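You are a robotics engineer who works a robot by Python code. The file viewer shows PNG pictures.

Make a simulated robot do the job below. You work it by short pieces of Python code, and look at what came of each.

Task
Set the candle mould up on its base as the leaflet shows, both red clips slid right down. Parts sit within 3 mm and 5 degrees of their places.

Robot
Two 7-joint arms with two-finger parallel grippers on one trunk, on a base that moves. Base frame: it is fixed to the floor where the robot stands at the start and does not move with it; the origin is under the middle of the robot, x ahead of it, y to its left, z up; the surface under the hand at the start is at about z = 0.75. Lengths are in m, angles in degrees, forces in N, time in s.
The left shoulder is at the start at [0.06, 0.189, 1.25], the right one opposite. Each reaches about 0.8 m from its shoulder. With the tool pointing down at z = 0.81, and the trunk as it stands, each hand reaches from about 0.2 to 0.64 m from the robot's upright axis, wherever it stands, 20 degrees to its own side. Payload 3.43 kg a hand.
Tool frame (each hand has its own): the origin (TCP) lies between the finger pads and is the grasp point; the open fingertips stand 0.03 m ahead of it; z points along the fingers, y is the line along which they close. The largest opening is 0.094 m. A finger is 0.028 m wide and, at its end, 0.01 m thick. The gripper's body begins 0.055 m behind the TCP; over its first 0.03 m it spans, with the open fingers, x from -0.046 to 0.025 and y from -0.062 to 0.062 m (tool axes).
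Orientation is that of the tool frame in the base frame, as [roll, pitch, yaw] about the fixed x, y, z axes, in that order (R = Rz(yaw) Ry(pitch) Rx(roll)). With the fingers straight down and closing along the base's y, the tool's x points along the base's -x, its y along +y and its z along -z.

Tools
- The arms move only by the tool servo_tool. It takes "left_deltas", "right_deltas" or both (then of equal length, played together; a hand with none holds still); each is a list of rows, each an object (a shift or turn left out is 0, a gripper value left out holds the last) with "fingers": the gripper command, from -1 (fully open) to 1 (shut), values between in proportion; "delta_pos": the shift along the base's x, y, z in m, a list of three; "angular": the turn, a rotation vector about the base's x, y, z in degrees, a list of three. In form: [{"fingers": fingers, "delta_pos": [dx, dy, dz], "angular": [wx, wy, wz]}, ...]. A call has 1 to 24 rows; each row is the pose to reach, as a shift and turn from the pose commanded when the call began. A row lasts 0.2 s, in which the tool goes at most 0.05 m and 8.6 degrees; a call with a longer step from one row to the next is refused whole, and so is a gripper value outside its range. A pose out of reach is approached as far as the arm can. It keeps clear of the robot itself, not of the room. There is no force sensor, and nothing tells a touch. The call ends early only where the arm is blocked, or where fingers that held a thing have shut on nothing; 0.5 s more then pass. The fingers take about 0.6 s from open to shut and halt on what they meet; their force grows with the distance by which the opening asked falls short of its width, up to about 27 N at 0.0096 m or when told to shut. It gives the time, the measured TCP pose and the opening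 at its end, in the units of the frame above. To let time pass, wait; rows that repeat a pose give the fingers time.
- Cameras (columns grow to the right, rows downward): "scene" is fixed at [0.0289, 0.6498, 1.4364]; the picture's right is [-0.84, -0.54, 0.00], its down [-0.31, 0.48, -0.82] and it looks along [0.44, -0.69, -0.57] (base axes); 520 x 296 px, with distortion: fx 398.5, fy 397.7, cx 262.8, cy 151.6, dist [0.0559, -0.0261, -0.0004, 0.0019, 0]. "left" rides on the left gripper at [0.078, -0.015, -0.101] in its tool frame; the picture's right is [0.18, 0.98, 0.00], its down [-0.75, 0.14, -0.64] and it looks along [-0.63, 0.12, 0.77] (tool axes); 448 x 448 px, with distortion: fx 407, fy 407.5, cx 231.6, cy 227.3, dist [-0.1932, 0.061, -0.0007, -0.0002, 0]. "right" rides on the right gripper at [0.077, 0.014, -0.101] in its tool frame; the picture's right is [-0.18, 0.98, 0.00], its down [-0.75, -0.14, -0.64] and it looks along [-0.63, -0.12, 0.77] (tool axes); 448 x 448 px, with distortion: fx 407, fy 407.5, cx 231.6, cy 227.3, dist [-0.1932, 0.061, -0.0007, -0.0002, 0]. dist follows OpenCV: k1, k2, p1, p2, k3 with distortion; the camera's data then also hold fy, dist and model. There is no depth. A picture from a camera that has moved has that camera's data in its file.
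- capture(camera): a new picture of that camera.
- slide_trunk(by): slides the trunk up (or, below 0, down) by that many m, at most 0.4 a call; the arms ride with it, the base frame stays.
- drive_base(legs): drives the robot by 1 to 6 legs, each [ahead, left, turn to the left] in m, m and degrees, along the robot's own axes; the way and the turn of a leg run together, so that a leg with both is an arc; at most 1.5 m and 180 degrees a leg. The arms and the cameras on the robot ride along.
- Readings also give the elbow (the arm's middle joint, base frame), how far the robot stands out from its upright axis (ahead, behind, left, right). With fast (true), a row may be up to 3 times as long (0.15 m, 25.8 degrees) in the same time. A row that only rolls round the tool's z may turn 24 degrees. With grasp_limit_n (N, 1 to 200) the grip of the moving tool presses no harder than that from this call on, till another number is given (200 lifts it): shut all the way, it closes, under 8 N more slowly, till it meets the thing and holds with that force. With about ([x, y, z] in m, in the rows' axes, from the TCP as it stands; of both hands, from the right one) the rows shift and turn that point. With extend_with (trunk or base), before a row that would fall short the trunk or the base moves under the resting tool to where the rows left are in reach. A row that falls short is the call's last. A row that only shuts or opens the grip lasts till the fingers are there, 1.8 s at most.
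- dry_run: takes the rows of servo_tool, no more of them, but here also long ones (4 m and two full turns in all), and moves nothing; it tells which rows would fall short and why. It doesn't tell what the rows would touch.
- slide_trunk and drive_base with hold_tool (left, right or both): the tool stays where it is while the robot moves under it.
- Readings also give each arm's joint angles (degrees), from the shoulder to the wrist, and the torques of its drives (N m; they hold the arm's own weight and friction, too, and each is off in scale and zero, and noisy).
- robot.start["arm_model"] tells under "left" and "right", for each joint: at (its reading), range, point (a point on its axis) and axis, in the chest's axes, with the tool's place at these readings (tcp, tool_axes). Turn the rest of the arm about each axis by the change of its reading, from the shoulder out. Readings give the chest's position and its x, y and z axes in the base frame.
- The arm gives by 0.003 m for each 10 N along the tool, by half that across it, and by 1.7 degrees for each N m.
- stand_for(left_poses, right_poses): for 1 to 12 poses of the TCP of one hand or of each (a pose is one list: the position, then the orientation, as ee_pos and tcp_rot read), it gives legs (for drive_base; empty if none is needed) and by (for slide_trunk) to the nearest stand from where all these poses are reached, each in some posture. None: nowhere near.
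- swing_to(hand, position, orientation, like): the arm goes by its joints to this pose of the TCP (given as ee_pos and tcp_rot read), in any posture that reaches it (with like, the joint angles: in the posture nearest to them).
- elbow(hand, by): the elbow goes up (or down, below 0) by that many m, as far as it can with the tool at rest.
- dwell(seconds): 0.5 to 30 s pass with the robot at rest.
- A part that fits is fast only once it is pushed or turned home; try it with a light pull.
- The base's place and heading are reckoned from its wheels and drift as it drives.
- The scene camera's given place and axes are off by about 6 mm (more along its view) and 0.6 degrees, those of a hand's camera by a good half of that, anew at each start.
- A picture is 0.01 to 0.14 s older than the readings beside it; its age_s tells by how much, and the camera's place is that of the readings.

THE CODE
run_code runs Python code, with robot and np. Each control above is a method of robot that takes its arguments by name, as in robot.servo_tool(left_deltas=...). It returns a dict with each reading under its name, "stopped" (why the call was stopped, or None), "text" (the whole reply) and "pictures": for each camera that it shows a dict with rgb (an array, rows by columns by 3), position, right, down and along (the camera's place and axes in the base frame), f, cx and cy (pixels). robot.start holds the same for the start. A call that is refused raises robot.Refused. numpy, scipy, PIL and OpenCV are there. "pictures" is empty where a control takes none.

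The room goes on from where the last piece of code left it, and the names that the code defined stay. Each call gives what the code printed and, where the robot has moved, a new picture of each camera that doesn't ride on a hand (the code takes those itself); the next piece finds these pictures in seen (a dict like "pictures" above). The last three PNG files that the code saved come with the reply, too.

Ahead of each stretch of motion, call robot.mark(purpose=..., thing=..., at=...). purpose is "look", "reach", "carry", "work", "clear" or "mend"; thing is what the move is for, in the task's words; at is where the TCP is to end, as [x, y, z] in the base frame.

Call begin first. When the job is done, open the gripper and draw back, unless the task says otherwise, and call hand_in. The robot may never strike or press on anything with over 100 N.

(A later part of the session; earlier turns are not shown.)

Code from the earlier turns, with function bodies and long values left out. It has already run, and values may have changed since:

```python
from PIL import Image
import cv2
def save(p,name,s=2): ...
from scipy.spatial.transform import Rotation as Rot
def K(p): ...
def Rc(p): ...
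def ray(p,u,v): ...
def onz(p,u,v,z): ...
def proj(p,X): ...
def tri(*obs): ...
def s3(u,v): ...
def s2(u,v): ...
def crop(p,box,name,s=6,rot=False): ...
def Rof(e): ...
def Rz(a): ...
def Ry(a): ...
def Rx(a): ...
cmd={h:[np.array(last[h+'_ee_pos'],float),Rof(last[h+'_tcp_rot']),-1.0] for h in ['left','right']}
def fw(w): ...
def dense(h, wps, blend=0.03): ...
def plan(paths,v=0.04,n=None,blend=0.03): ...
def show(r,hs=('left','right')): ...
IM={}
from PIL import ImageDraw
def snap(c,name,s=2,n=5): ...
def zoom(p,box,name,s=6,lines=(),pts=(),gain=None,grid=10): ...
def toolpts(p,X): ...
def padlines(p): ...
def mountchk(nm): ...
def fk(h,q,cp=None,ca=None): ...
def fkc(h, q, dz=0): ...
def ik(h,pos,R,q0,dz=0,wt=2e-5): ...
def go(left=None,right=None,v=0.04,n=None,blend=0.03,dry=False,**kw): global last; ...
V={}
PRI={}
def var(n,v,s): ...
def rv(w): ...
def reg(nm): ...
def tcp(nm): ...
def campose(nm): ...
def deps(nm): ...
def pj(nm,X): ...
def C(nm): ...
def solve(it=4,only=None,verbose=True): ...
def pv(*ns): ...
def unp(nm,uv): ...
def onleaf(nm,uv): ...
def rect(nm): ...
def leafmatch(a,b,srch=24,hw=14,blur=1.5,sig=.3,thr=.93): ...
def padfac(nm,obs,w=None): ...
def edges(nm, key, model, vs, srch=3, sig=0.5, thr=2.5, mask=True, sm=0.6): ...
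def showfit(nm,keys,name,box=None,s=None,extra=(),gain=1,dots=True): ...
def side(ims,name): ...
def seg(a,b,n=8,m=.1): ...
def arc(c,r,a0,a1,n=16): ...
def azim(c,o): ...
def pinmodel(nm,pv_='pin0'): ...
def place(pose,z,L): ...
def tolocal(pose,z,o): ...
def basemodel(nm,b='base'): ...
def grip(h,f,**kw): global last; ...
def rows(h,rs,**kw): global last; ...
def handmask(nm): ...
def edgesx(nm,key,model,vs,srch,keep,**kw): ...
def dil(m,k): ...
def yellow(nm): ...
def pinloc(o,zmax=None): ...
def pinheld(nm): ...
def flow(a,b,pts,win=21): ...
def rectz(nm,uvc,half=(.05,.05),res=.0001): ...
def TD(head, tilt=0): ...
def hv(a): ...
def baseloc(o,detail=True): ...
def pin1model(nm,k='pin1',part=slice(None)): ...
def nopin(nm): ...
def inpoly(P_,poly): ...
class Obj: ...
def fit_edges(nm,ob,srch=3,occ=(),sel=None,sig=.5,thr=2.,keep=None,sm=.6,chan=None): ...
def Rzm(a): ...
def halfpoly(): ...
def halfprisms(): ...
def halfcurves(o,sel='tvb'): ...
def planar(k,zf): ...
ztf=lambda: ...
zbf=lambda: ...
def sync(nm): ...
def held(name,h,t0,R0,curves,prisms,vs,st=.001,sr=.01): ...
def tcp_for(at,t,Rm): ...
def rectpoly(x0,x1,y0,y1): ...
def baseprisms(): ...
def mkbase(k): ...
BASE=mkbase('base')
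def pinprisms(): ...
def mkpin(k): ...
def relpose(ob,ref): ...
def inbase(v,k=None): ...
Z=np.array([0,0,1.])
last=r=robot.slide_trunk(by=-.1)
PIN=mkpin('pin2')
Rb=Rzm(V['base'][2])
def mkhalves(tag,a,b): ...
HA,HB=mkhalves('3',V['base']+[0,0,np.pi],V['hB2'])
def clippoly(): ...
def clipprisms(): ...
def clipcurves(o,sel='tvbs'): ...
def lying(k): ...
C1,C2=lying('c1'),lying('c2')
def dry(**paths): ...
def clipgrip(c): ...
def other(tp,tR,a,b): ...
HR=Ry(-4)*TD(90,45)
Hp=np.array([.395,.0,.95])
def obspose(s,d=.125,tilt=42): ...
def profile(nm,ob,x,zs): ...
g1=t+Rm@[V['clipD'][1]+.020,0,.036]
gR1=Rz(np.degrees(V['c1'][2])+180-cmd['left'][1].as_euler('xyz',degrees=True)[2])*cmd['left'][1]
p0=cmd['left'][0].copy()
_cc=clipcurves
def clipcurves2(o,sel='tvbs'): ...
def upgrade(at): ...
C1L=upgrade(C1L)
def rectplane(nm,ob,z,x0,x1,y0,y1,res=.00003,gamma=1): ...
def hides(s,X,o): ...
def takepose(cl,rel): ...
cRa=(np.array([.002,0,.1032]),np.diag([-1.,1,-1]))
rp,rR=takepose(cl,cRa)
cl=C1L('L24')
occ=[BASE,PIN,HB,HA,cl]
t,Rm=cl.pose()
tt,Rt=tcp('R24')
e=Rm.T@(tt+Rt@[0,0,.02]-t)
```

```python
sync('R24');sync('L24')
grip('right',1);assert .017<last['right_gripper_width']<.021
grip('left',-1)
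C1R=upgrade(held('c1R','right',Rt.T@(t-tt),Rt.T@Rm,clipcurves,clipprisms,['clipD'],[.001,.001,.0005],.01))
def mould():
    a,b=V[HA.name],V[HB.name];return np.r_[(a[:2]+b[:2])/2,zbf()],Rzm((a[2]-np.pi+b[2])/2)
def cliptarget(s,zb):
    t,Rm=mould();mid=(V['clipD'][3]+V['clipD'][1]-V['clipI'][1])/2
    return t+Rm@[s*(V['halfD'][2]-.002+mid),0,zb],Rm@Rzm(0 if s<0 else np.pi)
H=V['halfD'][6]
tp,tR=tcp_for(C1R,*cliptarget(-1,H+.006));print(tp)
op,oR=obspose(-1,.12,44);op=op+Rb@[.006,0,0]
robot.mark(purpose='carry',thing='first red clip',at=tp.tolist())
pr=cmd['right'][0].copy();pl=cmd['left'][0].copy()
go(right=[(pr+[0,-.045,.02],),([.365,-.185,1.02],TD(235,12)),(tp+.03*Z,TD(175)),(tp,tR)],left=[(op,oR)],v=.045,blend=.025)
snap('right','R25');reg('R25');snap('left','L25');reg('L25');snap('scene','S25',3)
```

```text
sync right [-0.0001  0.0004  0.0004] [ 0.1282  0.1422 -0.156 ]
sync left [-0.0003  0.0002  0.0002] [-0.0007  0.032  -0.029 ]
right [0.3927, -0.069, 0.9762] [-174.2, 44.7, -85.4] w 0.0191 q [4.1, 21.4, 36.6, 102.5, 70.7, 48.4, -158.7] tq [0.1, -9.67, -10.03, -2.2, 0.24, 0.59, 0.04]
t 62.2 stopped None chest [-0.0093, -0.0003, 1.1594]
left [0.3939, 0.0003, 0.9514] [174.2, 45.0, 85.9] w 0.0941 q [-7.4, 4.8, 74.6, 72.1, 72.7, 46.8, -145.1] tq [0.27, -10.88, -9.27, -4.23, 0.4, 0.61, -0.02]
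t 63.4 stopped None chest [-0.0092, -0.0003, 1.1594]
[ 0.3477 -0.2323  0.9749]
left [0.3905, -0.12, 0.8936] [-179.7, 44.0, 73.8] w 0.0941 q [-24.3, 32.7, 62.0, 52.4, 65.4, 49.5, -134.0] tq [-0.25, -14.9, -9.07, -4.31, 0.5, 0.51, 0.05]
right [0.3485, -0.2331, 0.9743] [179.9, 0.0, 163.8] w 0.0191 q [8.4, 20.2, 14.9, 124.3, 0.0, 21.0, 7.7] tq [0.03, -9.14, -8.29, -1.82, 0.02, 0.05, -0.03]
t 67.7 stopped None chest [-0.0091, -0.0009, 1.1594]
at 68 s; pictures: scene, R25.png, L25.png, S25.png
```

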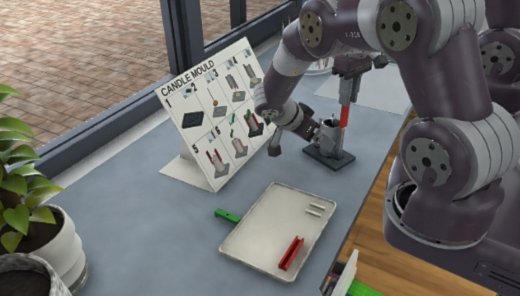

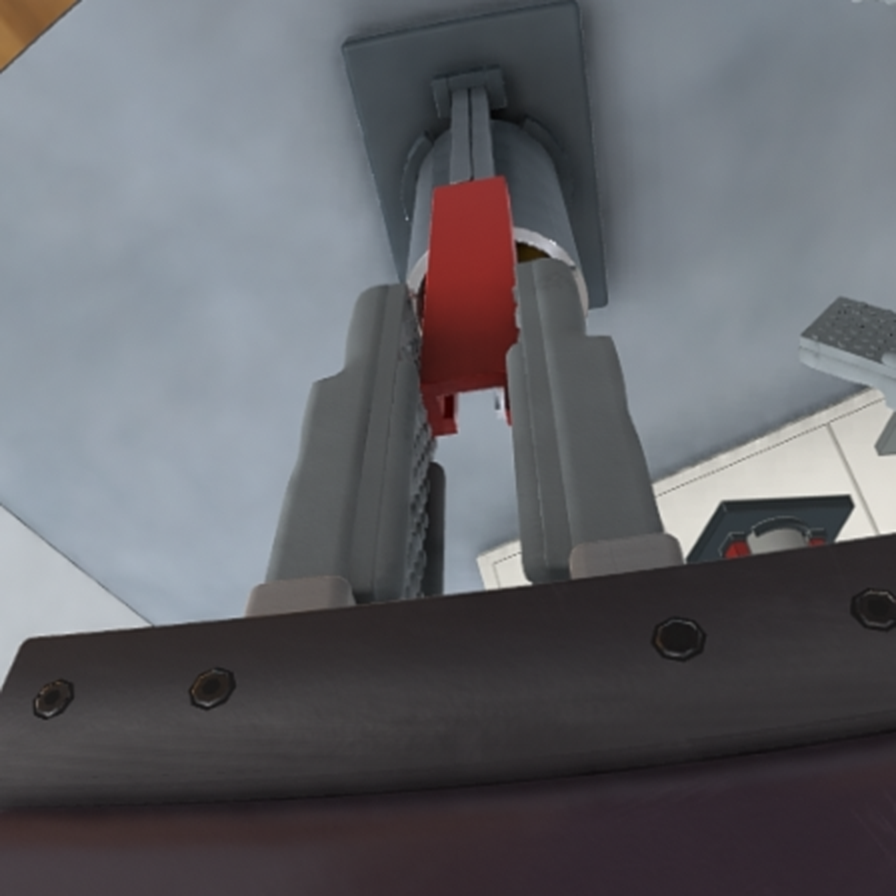

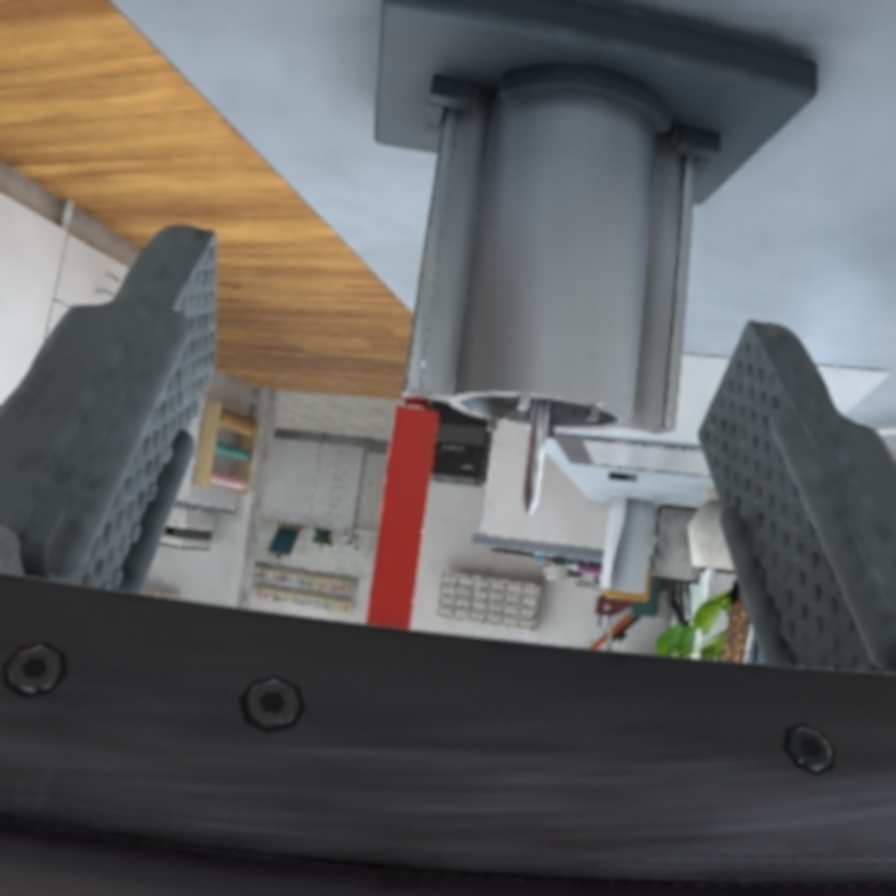

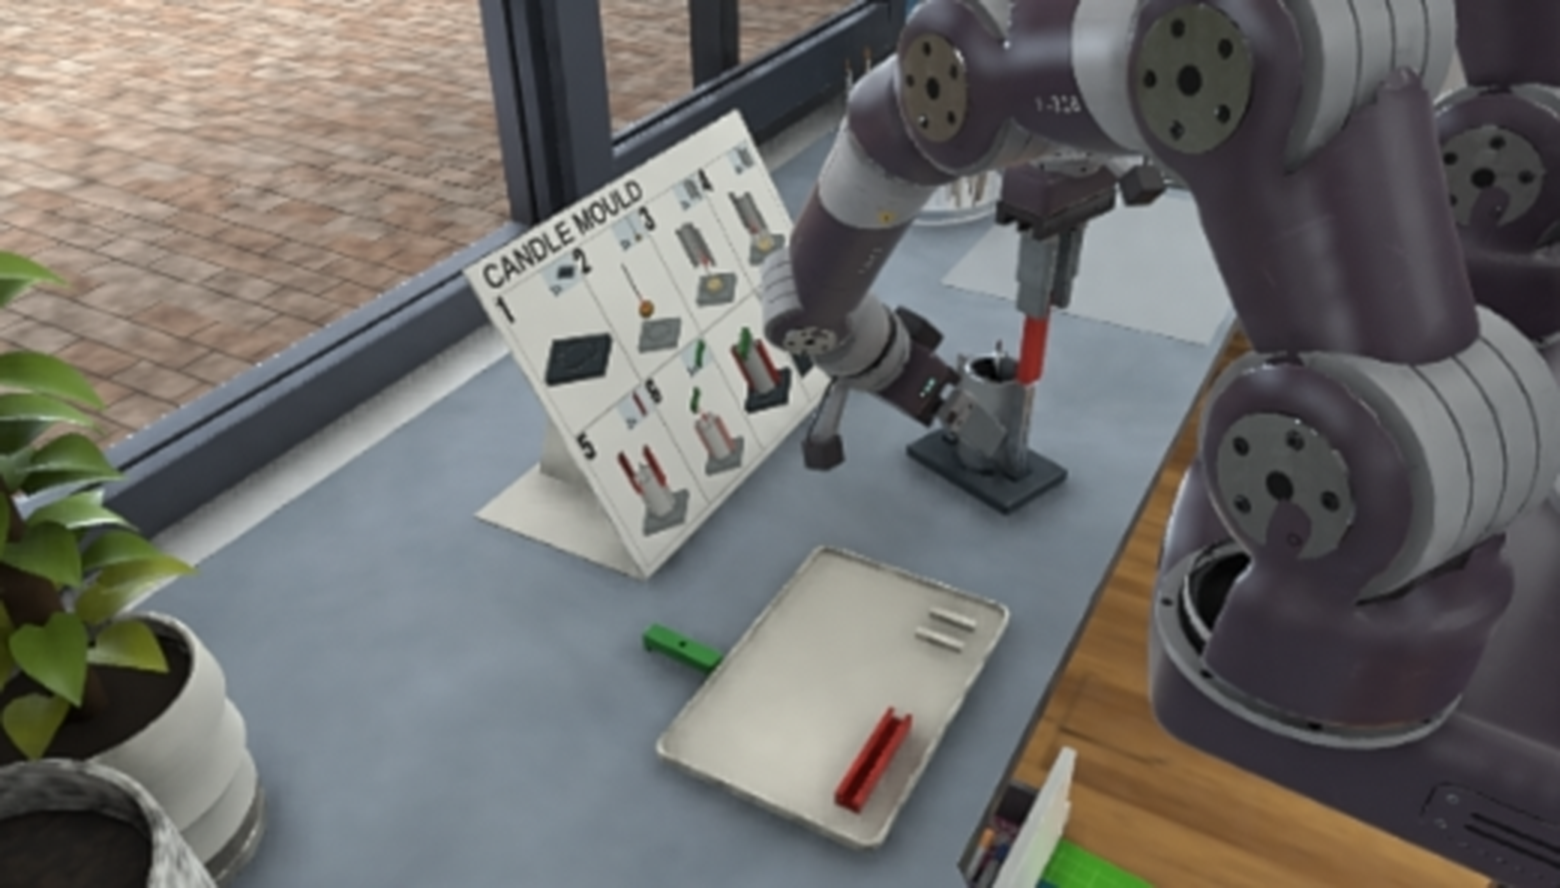

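```python
def clipfit(CR,nr,nl,s,srs=(3,1.5,1.2),others=()):
    cr=CR(nr);occ=[BASE,PIN,HB,HA,cr,*others]
    for sr in srs:
        for nm in(nr,nl):
            fit_edges(nm,cr,sr,occ,sel='tvbse' if nm==nr else 'vb',thr=3,sig=.4)
            fit_edges(nm,BASE,min(sr,2),occ,sel=(nm==nr),thr=1.5)
            for h_ in(HA,HB): fit_edges(nm,h_,min(sr,2),occ,sel='tvp' if nm==nr else 'vp',sig=.4)
        solve(2,verbose=False)
    t,Rm=cr.pose();t0,R0_=cliptarget(s,H);Rm0=mould()[1]
    print('clip offset mm (mould axes)',Rm0.T@(t-t0)*1e3,'rot',Rm0.T@Rot.from_matrix(Rm@R0_.T).as_rotvec(degrees=True));return cr
def closeups(cr,nr,nl,name='a.png',hw=30,over=True):
    ims=[]
    for nm in(nr,nl):
        t,Rm=cr.pose();u,v=pj(nm,t+Rm@[.006,0,0])[0].astype(int);v=max(v,hw);box=(u-hw,v-hw,u+hw,v+hw)
        ims.append(showfit(nm,[cr.name,HA.name,HB.name],name,box=box,s=390//hw,gain=1.2) if over else zoom(IM[nm],box,name,390//hw,gain=1.2))
    side(ims,name)
cr=clipfit(C1R,'R25','L25',-1);print(relpose(HA,BASE),relpose(HB,BASE));pv('c1R','v_R25','v_L25','halfD')
closeups(cr,'R25','L25');closeups(cr,'R25','L25','b.png',over=False)
side([showfit(nm,[cr.name,HA.name,HB.name,'base'],'c.png',s=3) for nm in('R25','L25')],'c.png')
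```

```text
clip offset mm (mould axes) [ 1.8678 -0.3479  5.9624] rot [ 0.4492 -0.1029  0.8247]
(array([-0.513 ,  0.1952,  0.    ]), array([   0.    ,    0.    , -179.8114])) (array([0.0351, 0.5668, 0.    ]), array([ 0.  ,  0.  , -0.02]))
c1R [ 0.      0.      0.0003 -0.0055 -0.0036 -0.011 ] +- [0.0002 0.0001 0.0003 0.0036 0.002  0.0056]
v_R25 [ 0.2807  0.1879 -0.1877  0.0061 -0.0167  0.0647] +- [0.2253 0.2284 0.2905 0.0538 0.0584 0.064 ]
v_L25 [-0.0678 -0.2864 -0.4787 -0.0251 -0.1512 -0.01  ] +- [0.2338 0.3112 0.2583 0.0707 0.0542 0.0705]
halfD [0.024  0.0279 0.042  0.0043 0.006  0.004  0.0989] +- [0.     0.     0.     0.     0.     0.0005 0.0002]
at 68 s; pictures: a.png, b.png, c.png
```

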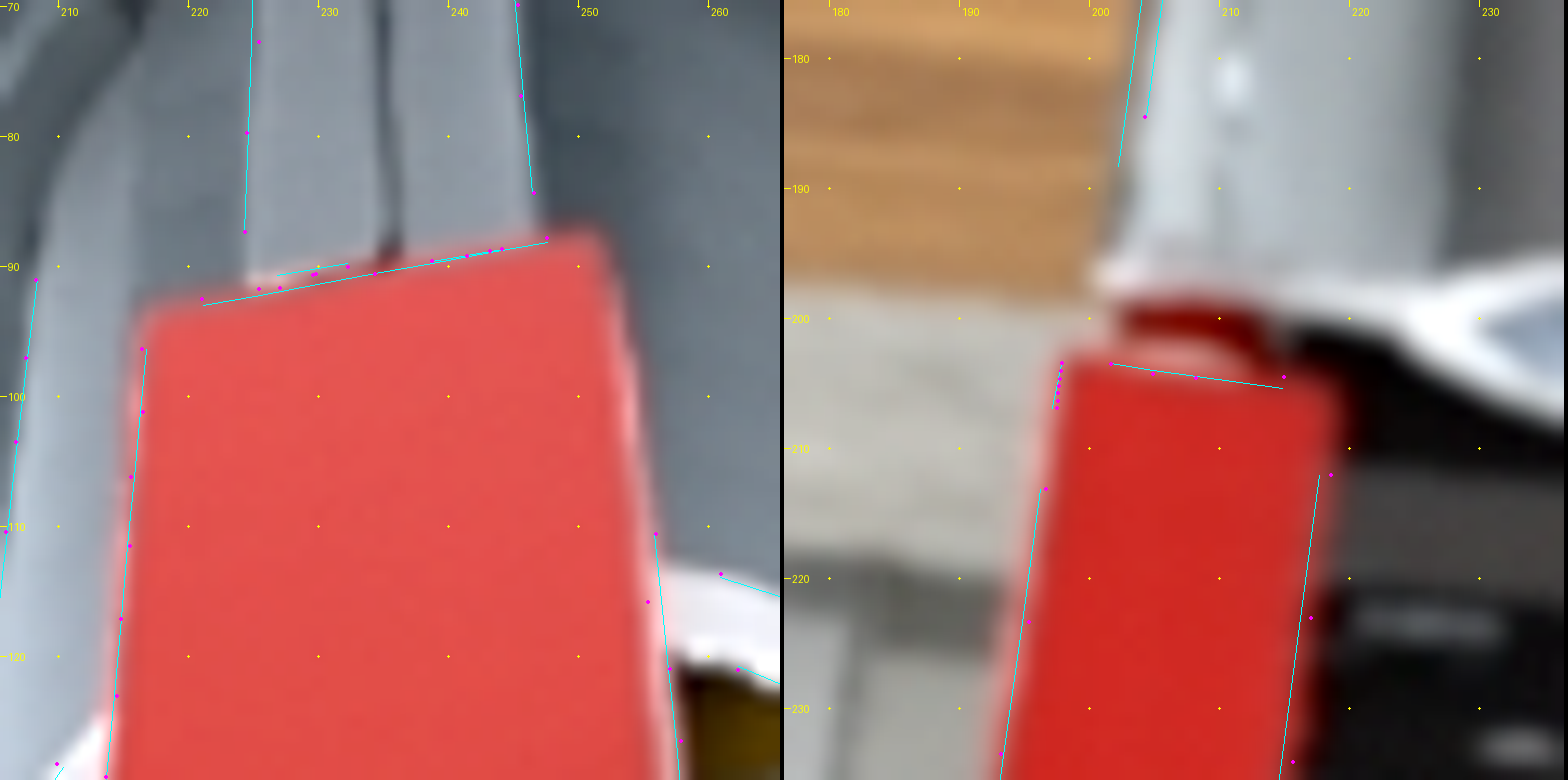

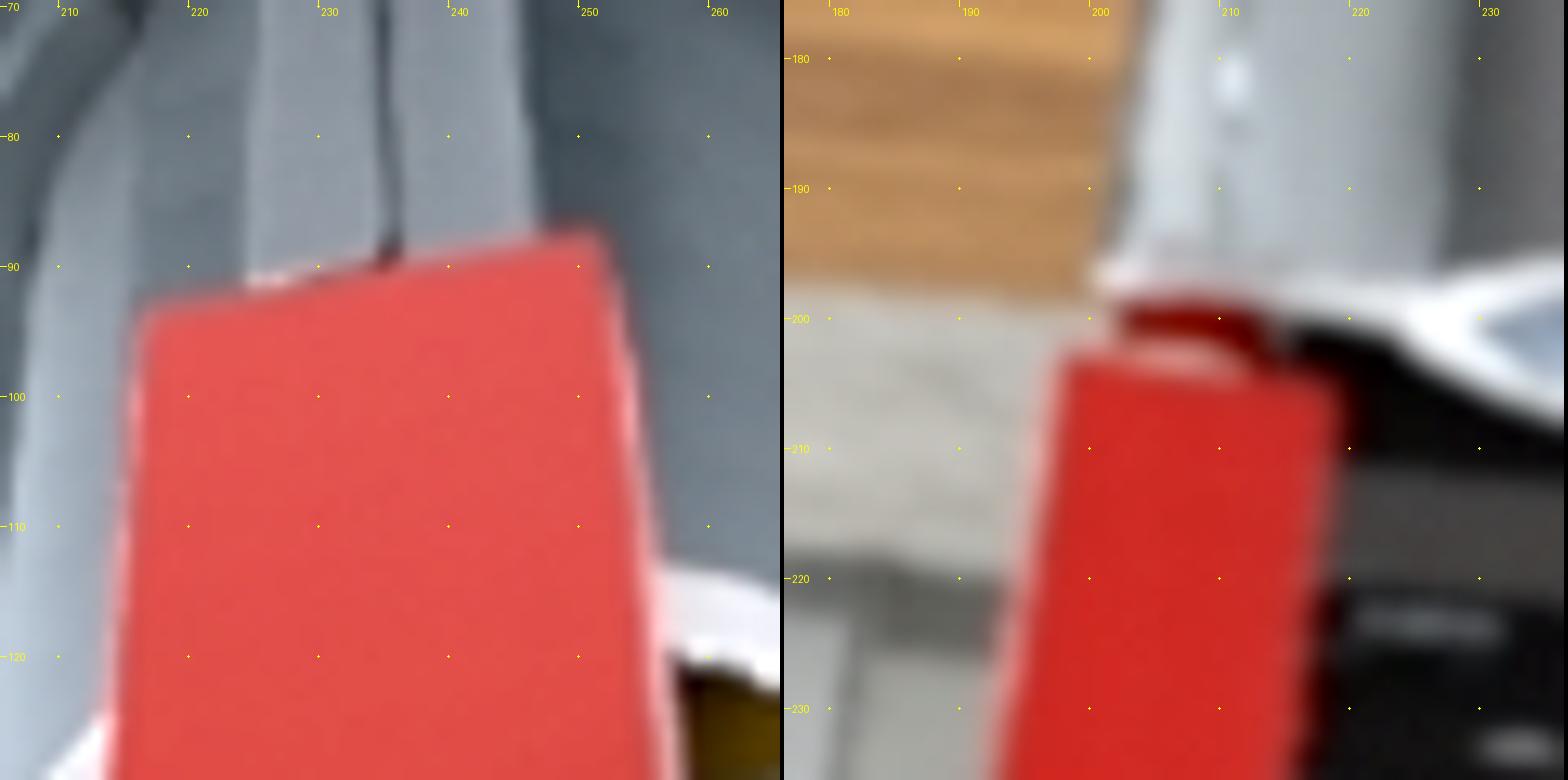

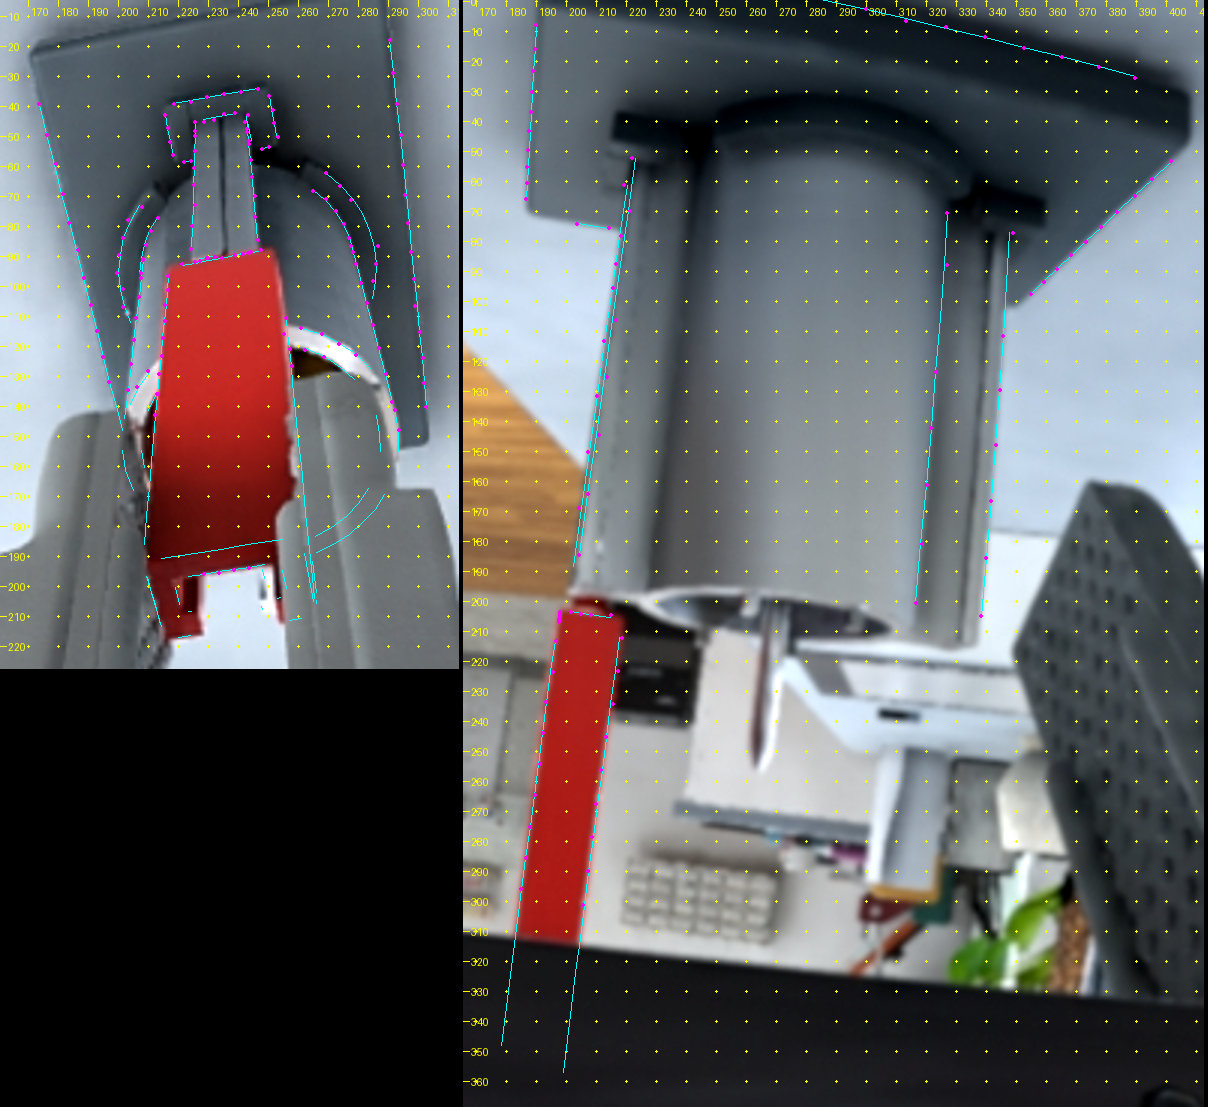

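```python
PRI['c1R'][1][[3,5]]=.002
cr=clipfit(C1R,'R25','L25',-1,srs=(1.2,))
sync('R25')
def shift_to(cr,s,zb): return cliptarget(s,zb)[0]-cr.pose()[0]
H=V['halfD'][6];d=shift_to(cr,-1,H+.002);print(d)
rows('right',[(d*.6,1),(d,1)])
snap('right','R26',0);reg('R26');snap('left','L26',0);reg('L26')
cr=clipfit(C1R,'R26','L26',-1)
closeups(cr,'R26','L26');closeups(cr,'R26','L26','b.png',over=False)
```

```text
clip offset mm (mould axes) [ 1.8222 -0.4143  6.0175] rot [ 0.2103 -0.0972  0.2759]
sync right [ 0.0019 -0.0011  0.0003] [0.164  0.0683 0.0807]
[-0.0016  0.0009 -0.004 ]
right [0.3459, -0.2318, 0.9698] [179.9, 0.0, 163.8] w 0.0191 q [8.2, 20.5, 15.5, 124.7, 0.0, 19.9, 7.9] tq [0.46, -9.18, -8.34, -1.6, -0.02, 0.03, -0.03]
t 68.6 stopped None chest [-0.0091, -0.0005, 1.1599]
clip offset mm (mould axes) [-1.1895  0.1613  1.001 ] rot [ 0.2137 -0.038   0.3257]
at 69 s; pictures: scene, a.png, b.png
```

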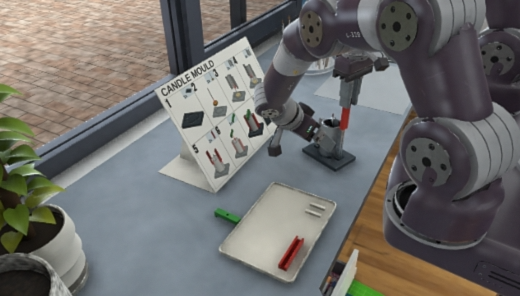

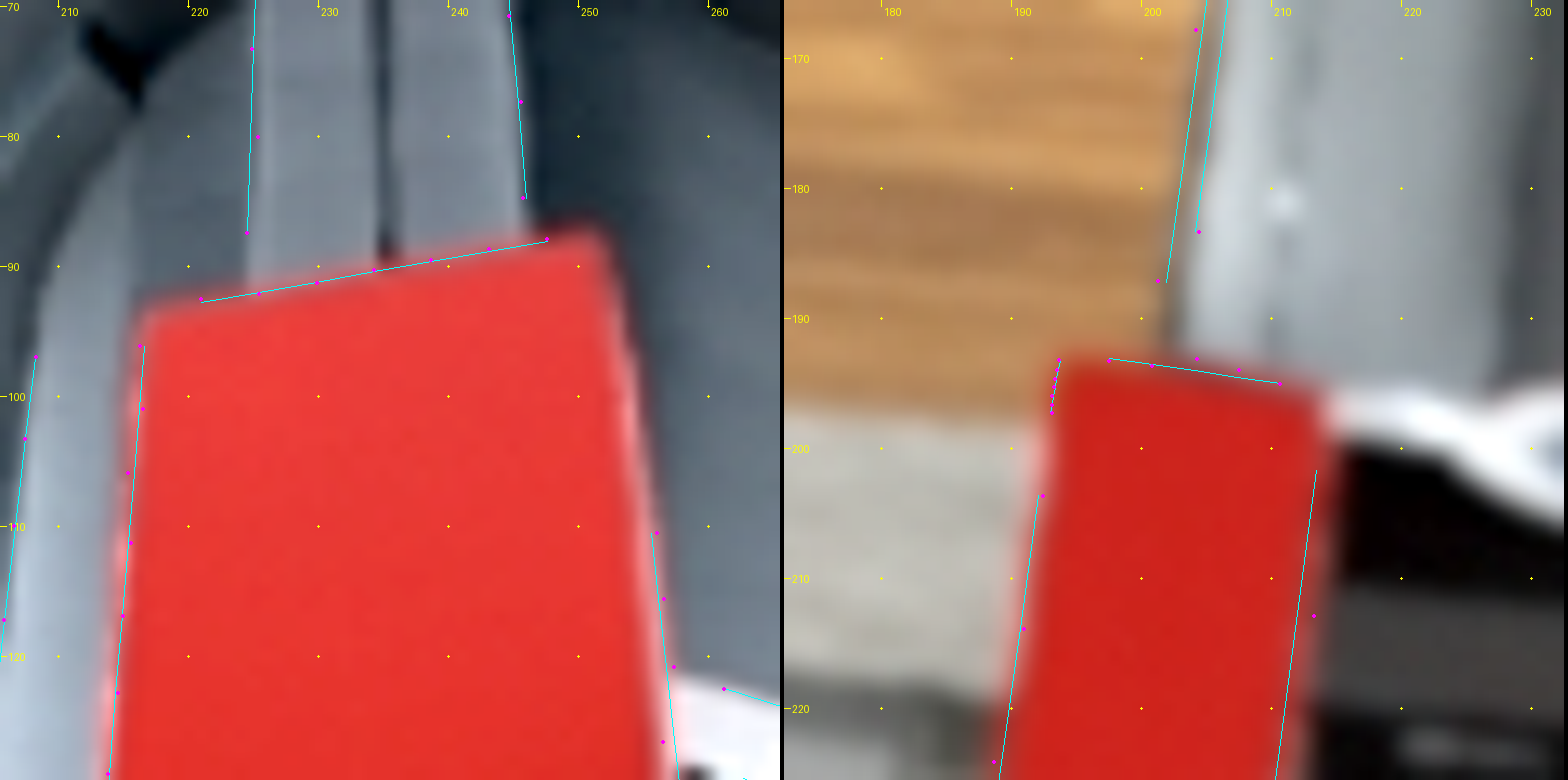

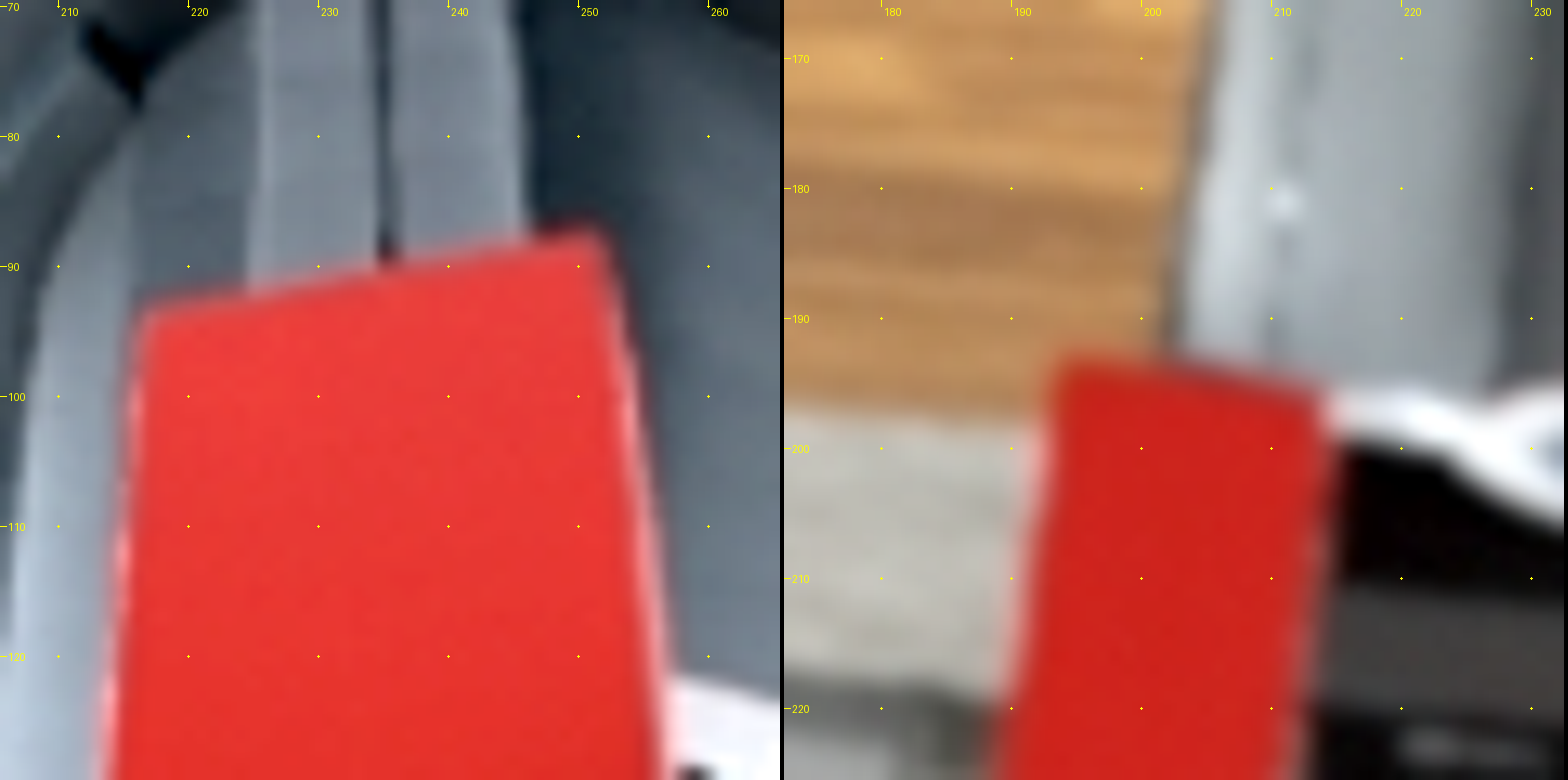

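```python
sync('R26')
H=V['halfD'][6];d=shift_to(cr,-1,H+.001)*[.85,.85,0];print(d)
rows('right',[(d,1)])
snap('right','R27',0);reg('R27');snap('left','L27',0);reg('L27')
cr=clipfit(C1R,'R27','L27',-1,srs=(2,1.2))
closeups(cr,'R27','L27')
```

```text
sync right [-0.0011  0.0005 -0.0008] [-0.0278  0.003   0.0107]
[ 0.0009 -0.0004 -0.    ]
right [0.3455, -0.2319, 0.9698] [179.9, -0.1, 163.8] w 0.0191 q [8.2, 20.4, 15.5, 124.7, 0.0, 19.8, 7.8] tq [-0.13, -8.87, -8.34, -1.95, -0.07, 0.12, 0.02]
t 68.9 stopped None chest [-0.009, -0.0005, 1.1599]
clip offset mm (mould axes) [-1.6512 -0.1178  1.1423] rot [ 0.1923 -0.0341  0.3726]
at 69 s; pictures: scene, a.png
```

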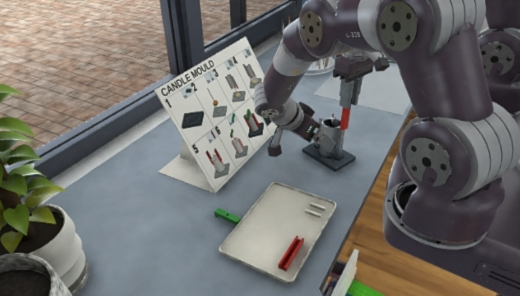

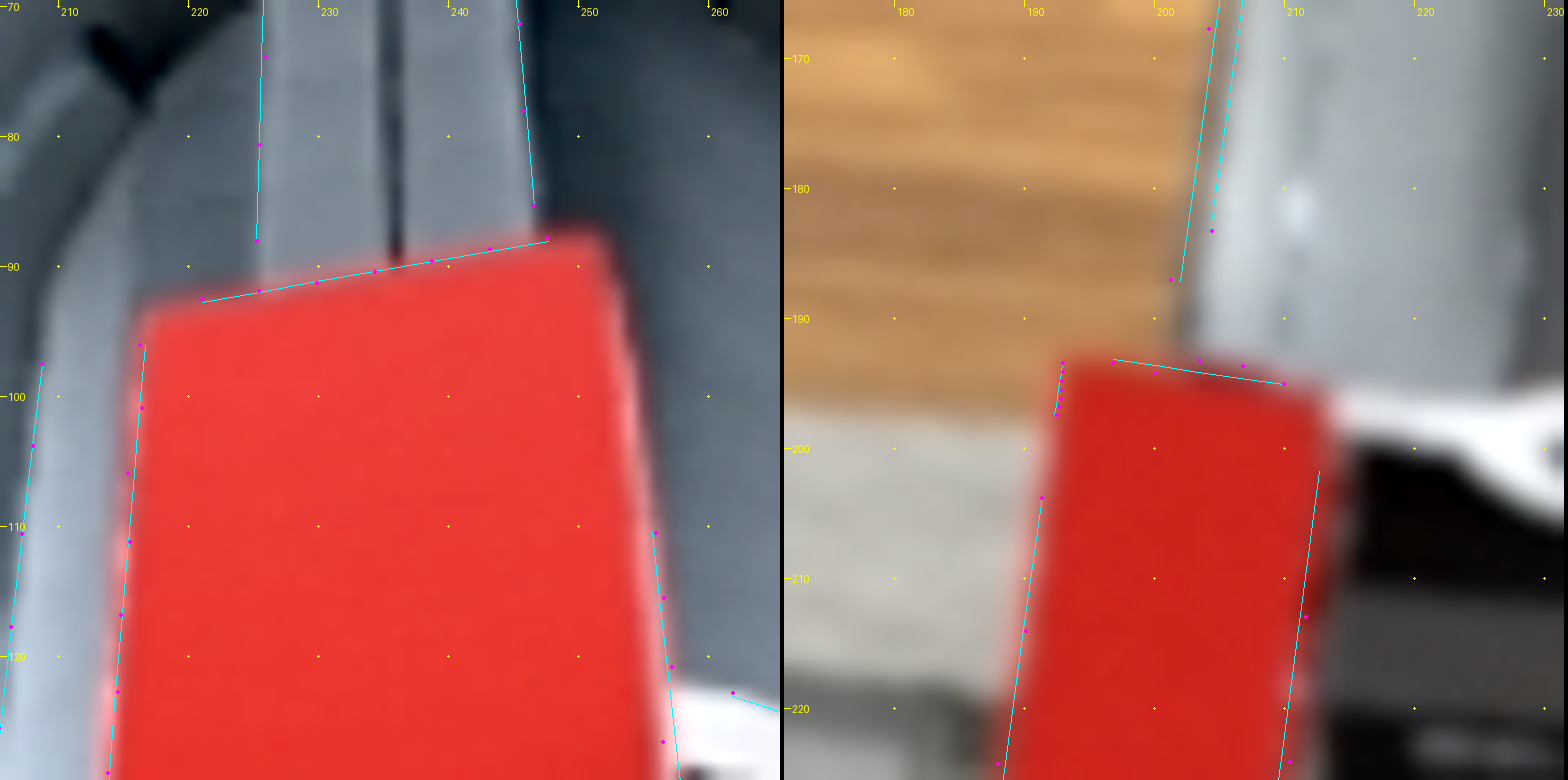

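```python
snap('right','R28',0);reg('R28');snap('left','L28',0);reg('L28')
cr=clipfit(C1R,'R28','L28',-1,srs=(2.5,1.2))
for nm in('R25','R26','R27','R28'): mountchk(nm)
print(robot.capture(camera='left')['text'])
```

```text
clip offset mm (mould axes) [-1.6383 -0.123   1.1387] rot [ 0.19   -0.0495  0.4035]
R25 [ 0.3485 -0.2331  0.9743] [ 0.2796 -0.1988  1.0773] [ 0.0757  0.0139 -0.103 ] [-0.1829  0.9832  0.0001 -0.7547 -0.1403 -0.6408 -0.6301 -0.1174  0.7676]
R26 [ 0.3459 -0.2318  0.9698] [ 0.2774 -0.197   1.0723] [ 0.0755  0.0145 -0.1025] [-0.1795  0.9837  0.0011 -0.7551 -0.137  -0.641  -0.6305 -0.1159  0.7674]
R27 [ 0.3455 -0.2319  0.9698] [ 0.2771 -0.1972  1.0724] [ 0.0755  0.0144 -0.1024] [-0.1796  0.9838  0.0008 -0.754  -0.1371 -0.6424 -0.6317 -0.1159  0.7664]
R28 [ 0.3455 -0.2319  0.9698] [ 0.2771 -0.1972  1.0724] [ 0.0755  0.0144 -0.1024] [-0.1796  0.9838  0.0008 -0.754  -0.1371 -0.6424 -0.6317 -0.1159  0.7664]
taken
at 69 s; pictures: none, as the robot has not moved
```

```python
sync('R28');Rm0=mould()[1]
d=Rm0@[.0011,0,0]
rows('right',[(d,1),(d,1),(d,1)])
snap('right','R29',0);reg('R29');snap('left','L29',0);reg('L29')
cr=clipfit(C1R,'R29','L29',-1,srs=(2.5,1.2))
closeups(cr,'R29','L29')
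```

```text
sync right [-0.0013  0.0003  0.0002] [-0.0086  0.059  -0.0039]
right [0.3476, -0.2321, 0.9717] [179.9, 0.0, 163.8] w 0.0191 q [8.3, 20.5, 15.5, 124.5, 0.0, 20.0, 7.8] tq [0.11, -9.0, -8.39, -2.0, -0.05, 0.07, 0.0]
t 69.6 stopped None chest [-0.009, -0.0005, 1.1599]
clip offset mm (mould axes) [-0.63   -0.3179  1.2667] rot [ 0.2196 -0.0666  0.3692]
at 70 s; pictures: scene, a.png
```

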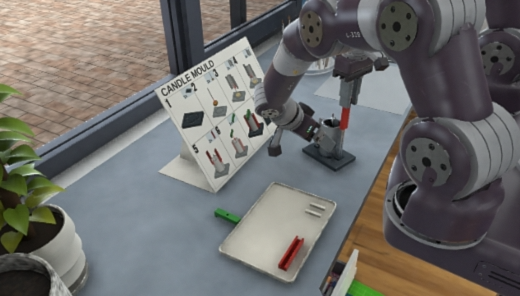

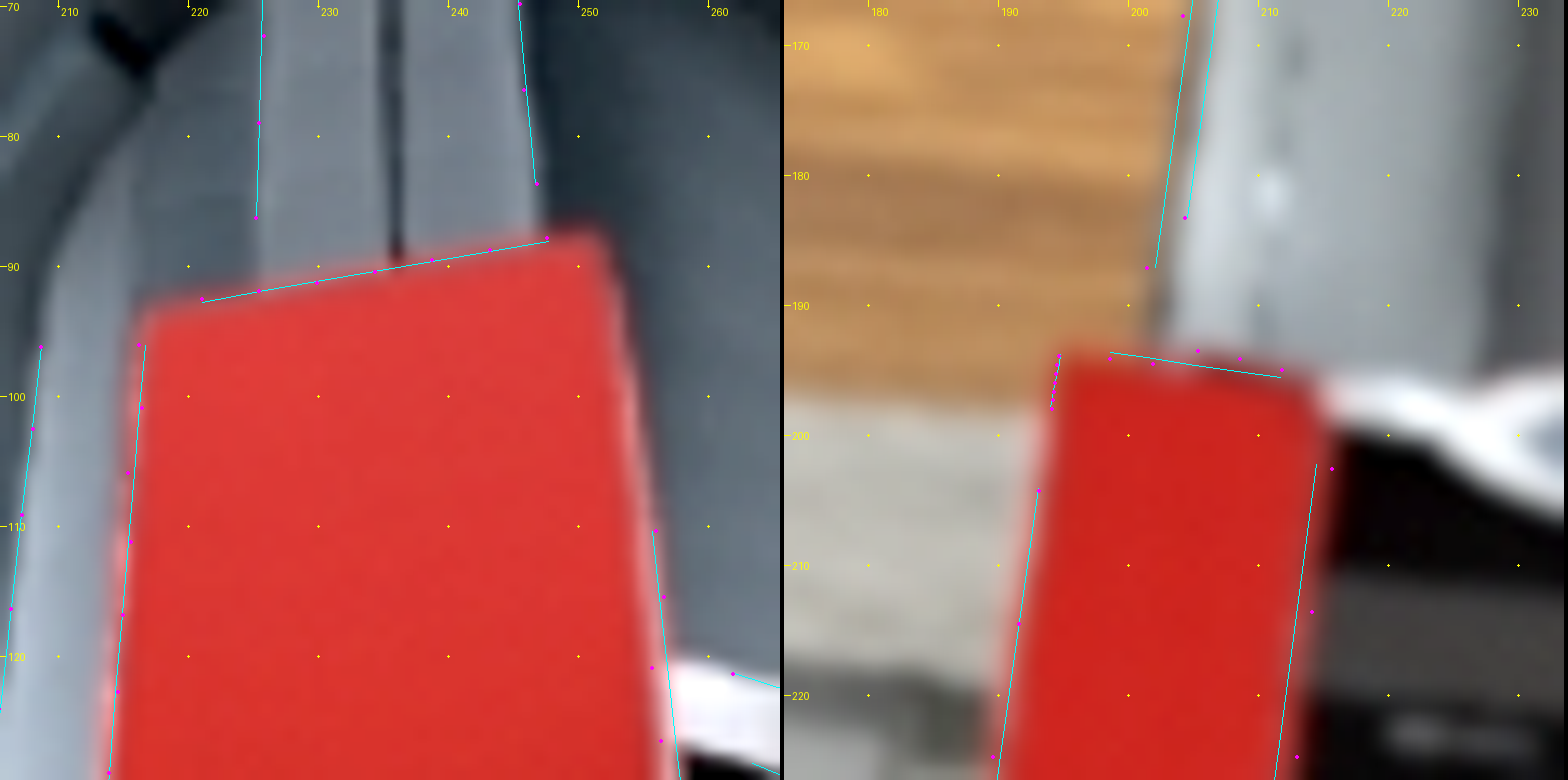

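```python
sync('R29')
d=Rm0@[.00065,.0003,0]
rows('right',[(d,1),(d-.0004*Z,1),(d-.0014*Z,1),(d-.0026*Z,1),(d-.0038*Z,1)])
snap('right','R30',0);reg('R30');snap('left','L30',0);reg('L30')
cr=clipfit(C1R,'R30','L30',-1,srs=(3,1.2))
closeups(cr,'R30','L30')
```

```text
sync right [-0.0003 -0.0001  0.0003] [ 0.0156 -0.0414 -0.0495]
right [0.3483, -0.2327, 0.9668] [179.9, -0.2, 163.9] w 0.0191 q [8.3, 21.3, 15.7, 124.0, 0.1, 19.7, 7.7] tq [0.1, -9.08, -8.85, -2.31, -0.05, 0.04, -0.03]
t 71.0 stopped None chest [-0.009, -0.0004, 1.1599]
clip offset mm (mould axes) [ 0.6986  0.1069 -2.4834] rot [0.2243 0.0401 0.465 ]
at 71 s; pictures: scene, a.png
```

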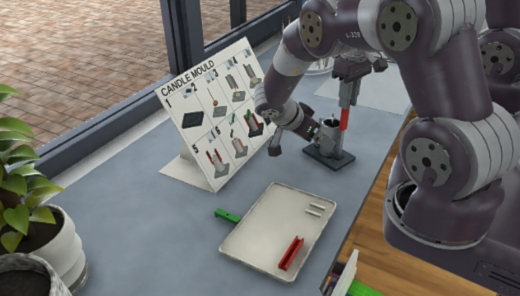

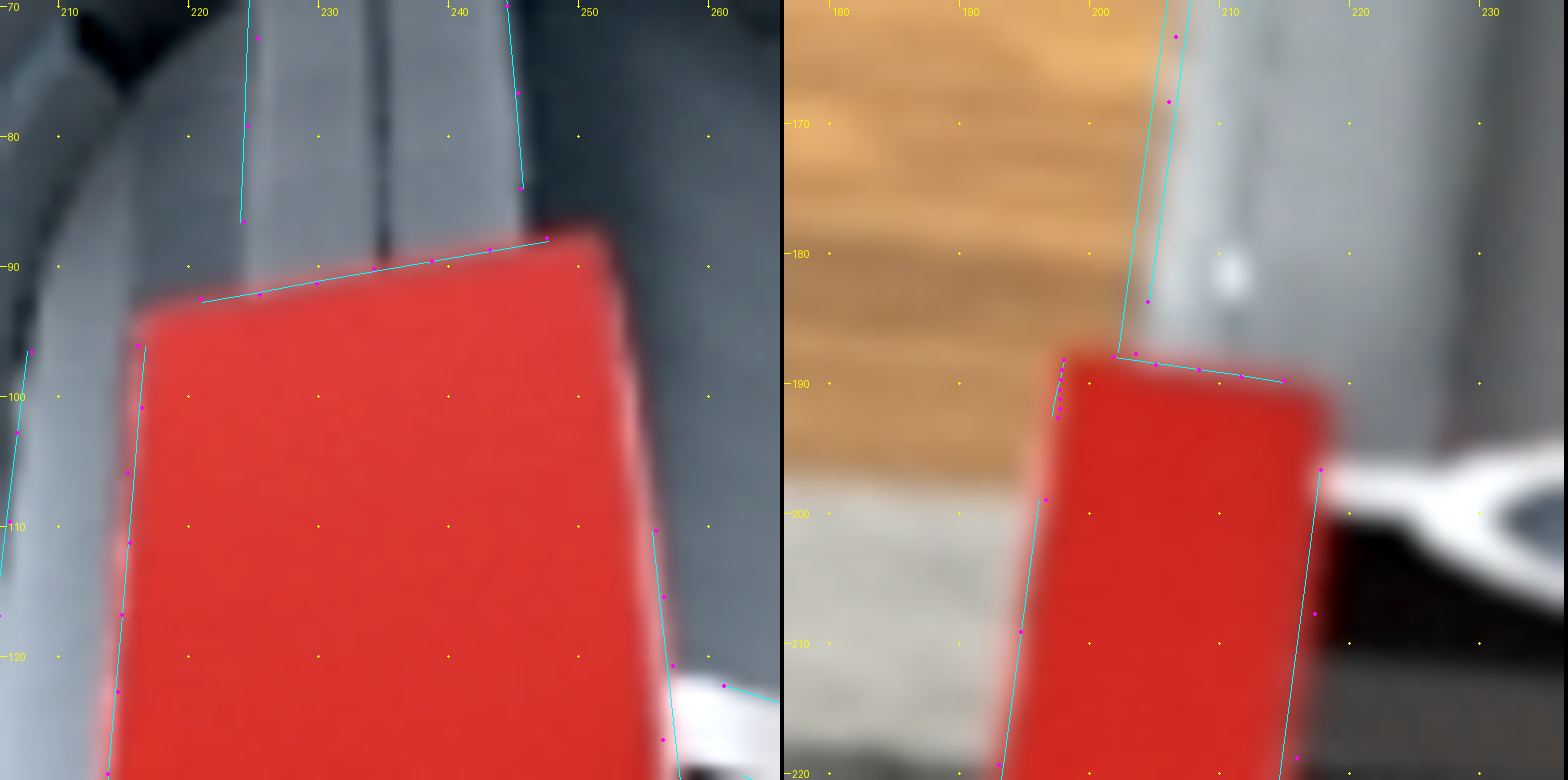

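```python
sync('R30')
robot.mark(purpose='work',thing='first red clip',at=tcp_for(C1R,*cliptarget(-1,.007))[0].tolist())
d=Rm0@[-.0005,0,0]
rows('right',[(d-z*Z,1) for z in(.002,.006,.012,.02,.028,.036,.044,.052,.058,.062)])
snap('right','R31',0);reg('R31');snap('left','L31');reg('L31')
HA,HB=mkhalves('4',V[HA.name],V[HB.name])
cr=clipfit(C1R,'R31','L31',-1,srs=(3,1.5));print(tcp('R31')[0]-cmd['right'][0],relpose(HA,BASE),relpose(HB,BASE))
side([showfit(nm,[cr.name,HA.name,HB.name,'base'],'a.png',s=3) for nm in('R31','L31')],'a.png')
```

```text
sync right [ 0.0009 -0.0001  0.0001] [0.0411 0.1219 0.0694]
right [0.3485, -0.233, 0.9025] [179.9, -0.1, 163.9] w 0.0191 q [8.3, 30.3, 21.0, 120.0, 0.1, 9.2, 7.7] tq [0.24, -10.37, -8.14, -0.89, -0.09, 0.06, -0.04]
t 73.5 stopped None chest [-0.0089, -0.0005, 1.1599]
no edges hA4 L31
clip offset mm (mould axes) [  0.4811  -0.2746 -65.3676] rot [0.2401 0.059  0.2846]
[ 0.0005 -0.0004 -0.0009] (array([0.4027, 0.7513, 0.    ]), array([   0.   ,    0.   , -179.675])) (array([0.024 , 0.6037, 0.    ]), array([0.    , 0.    , 0.0401]))
at 73 s; pictures: scene, L31.png, a.png
```

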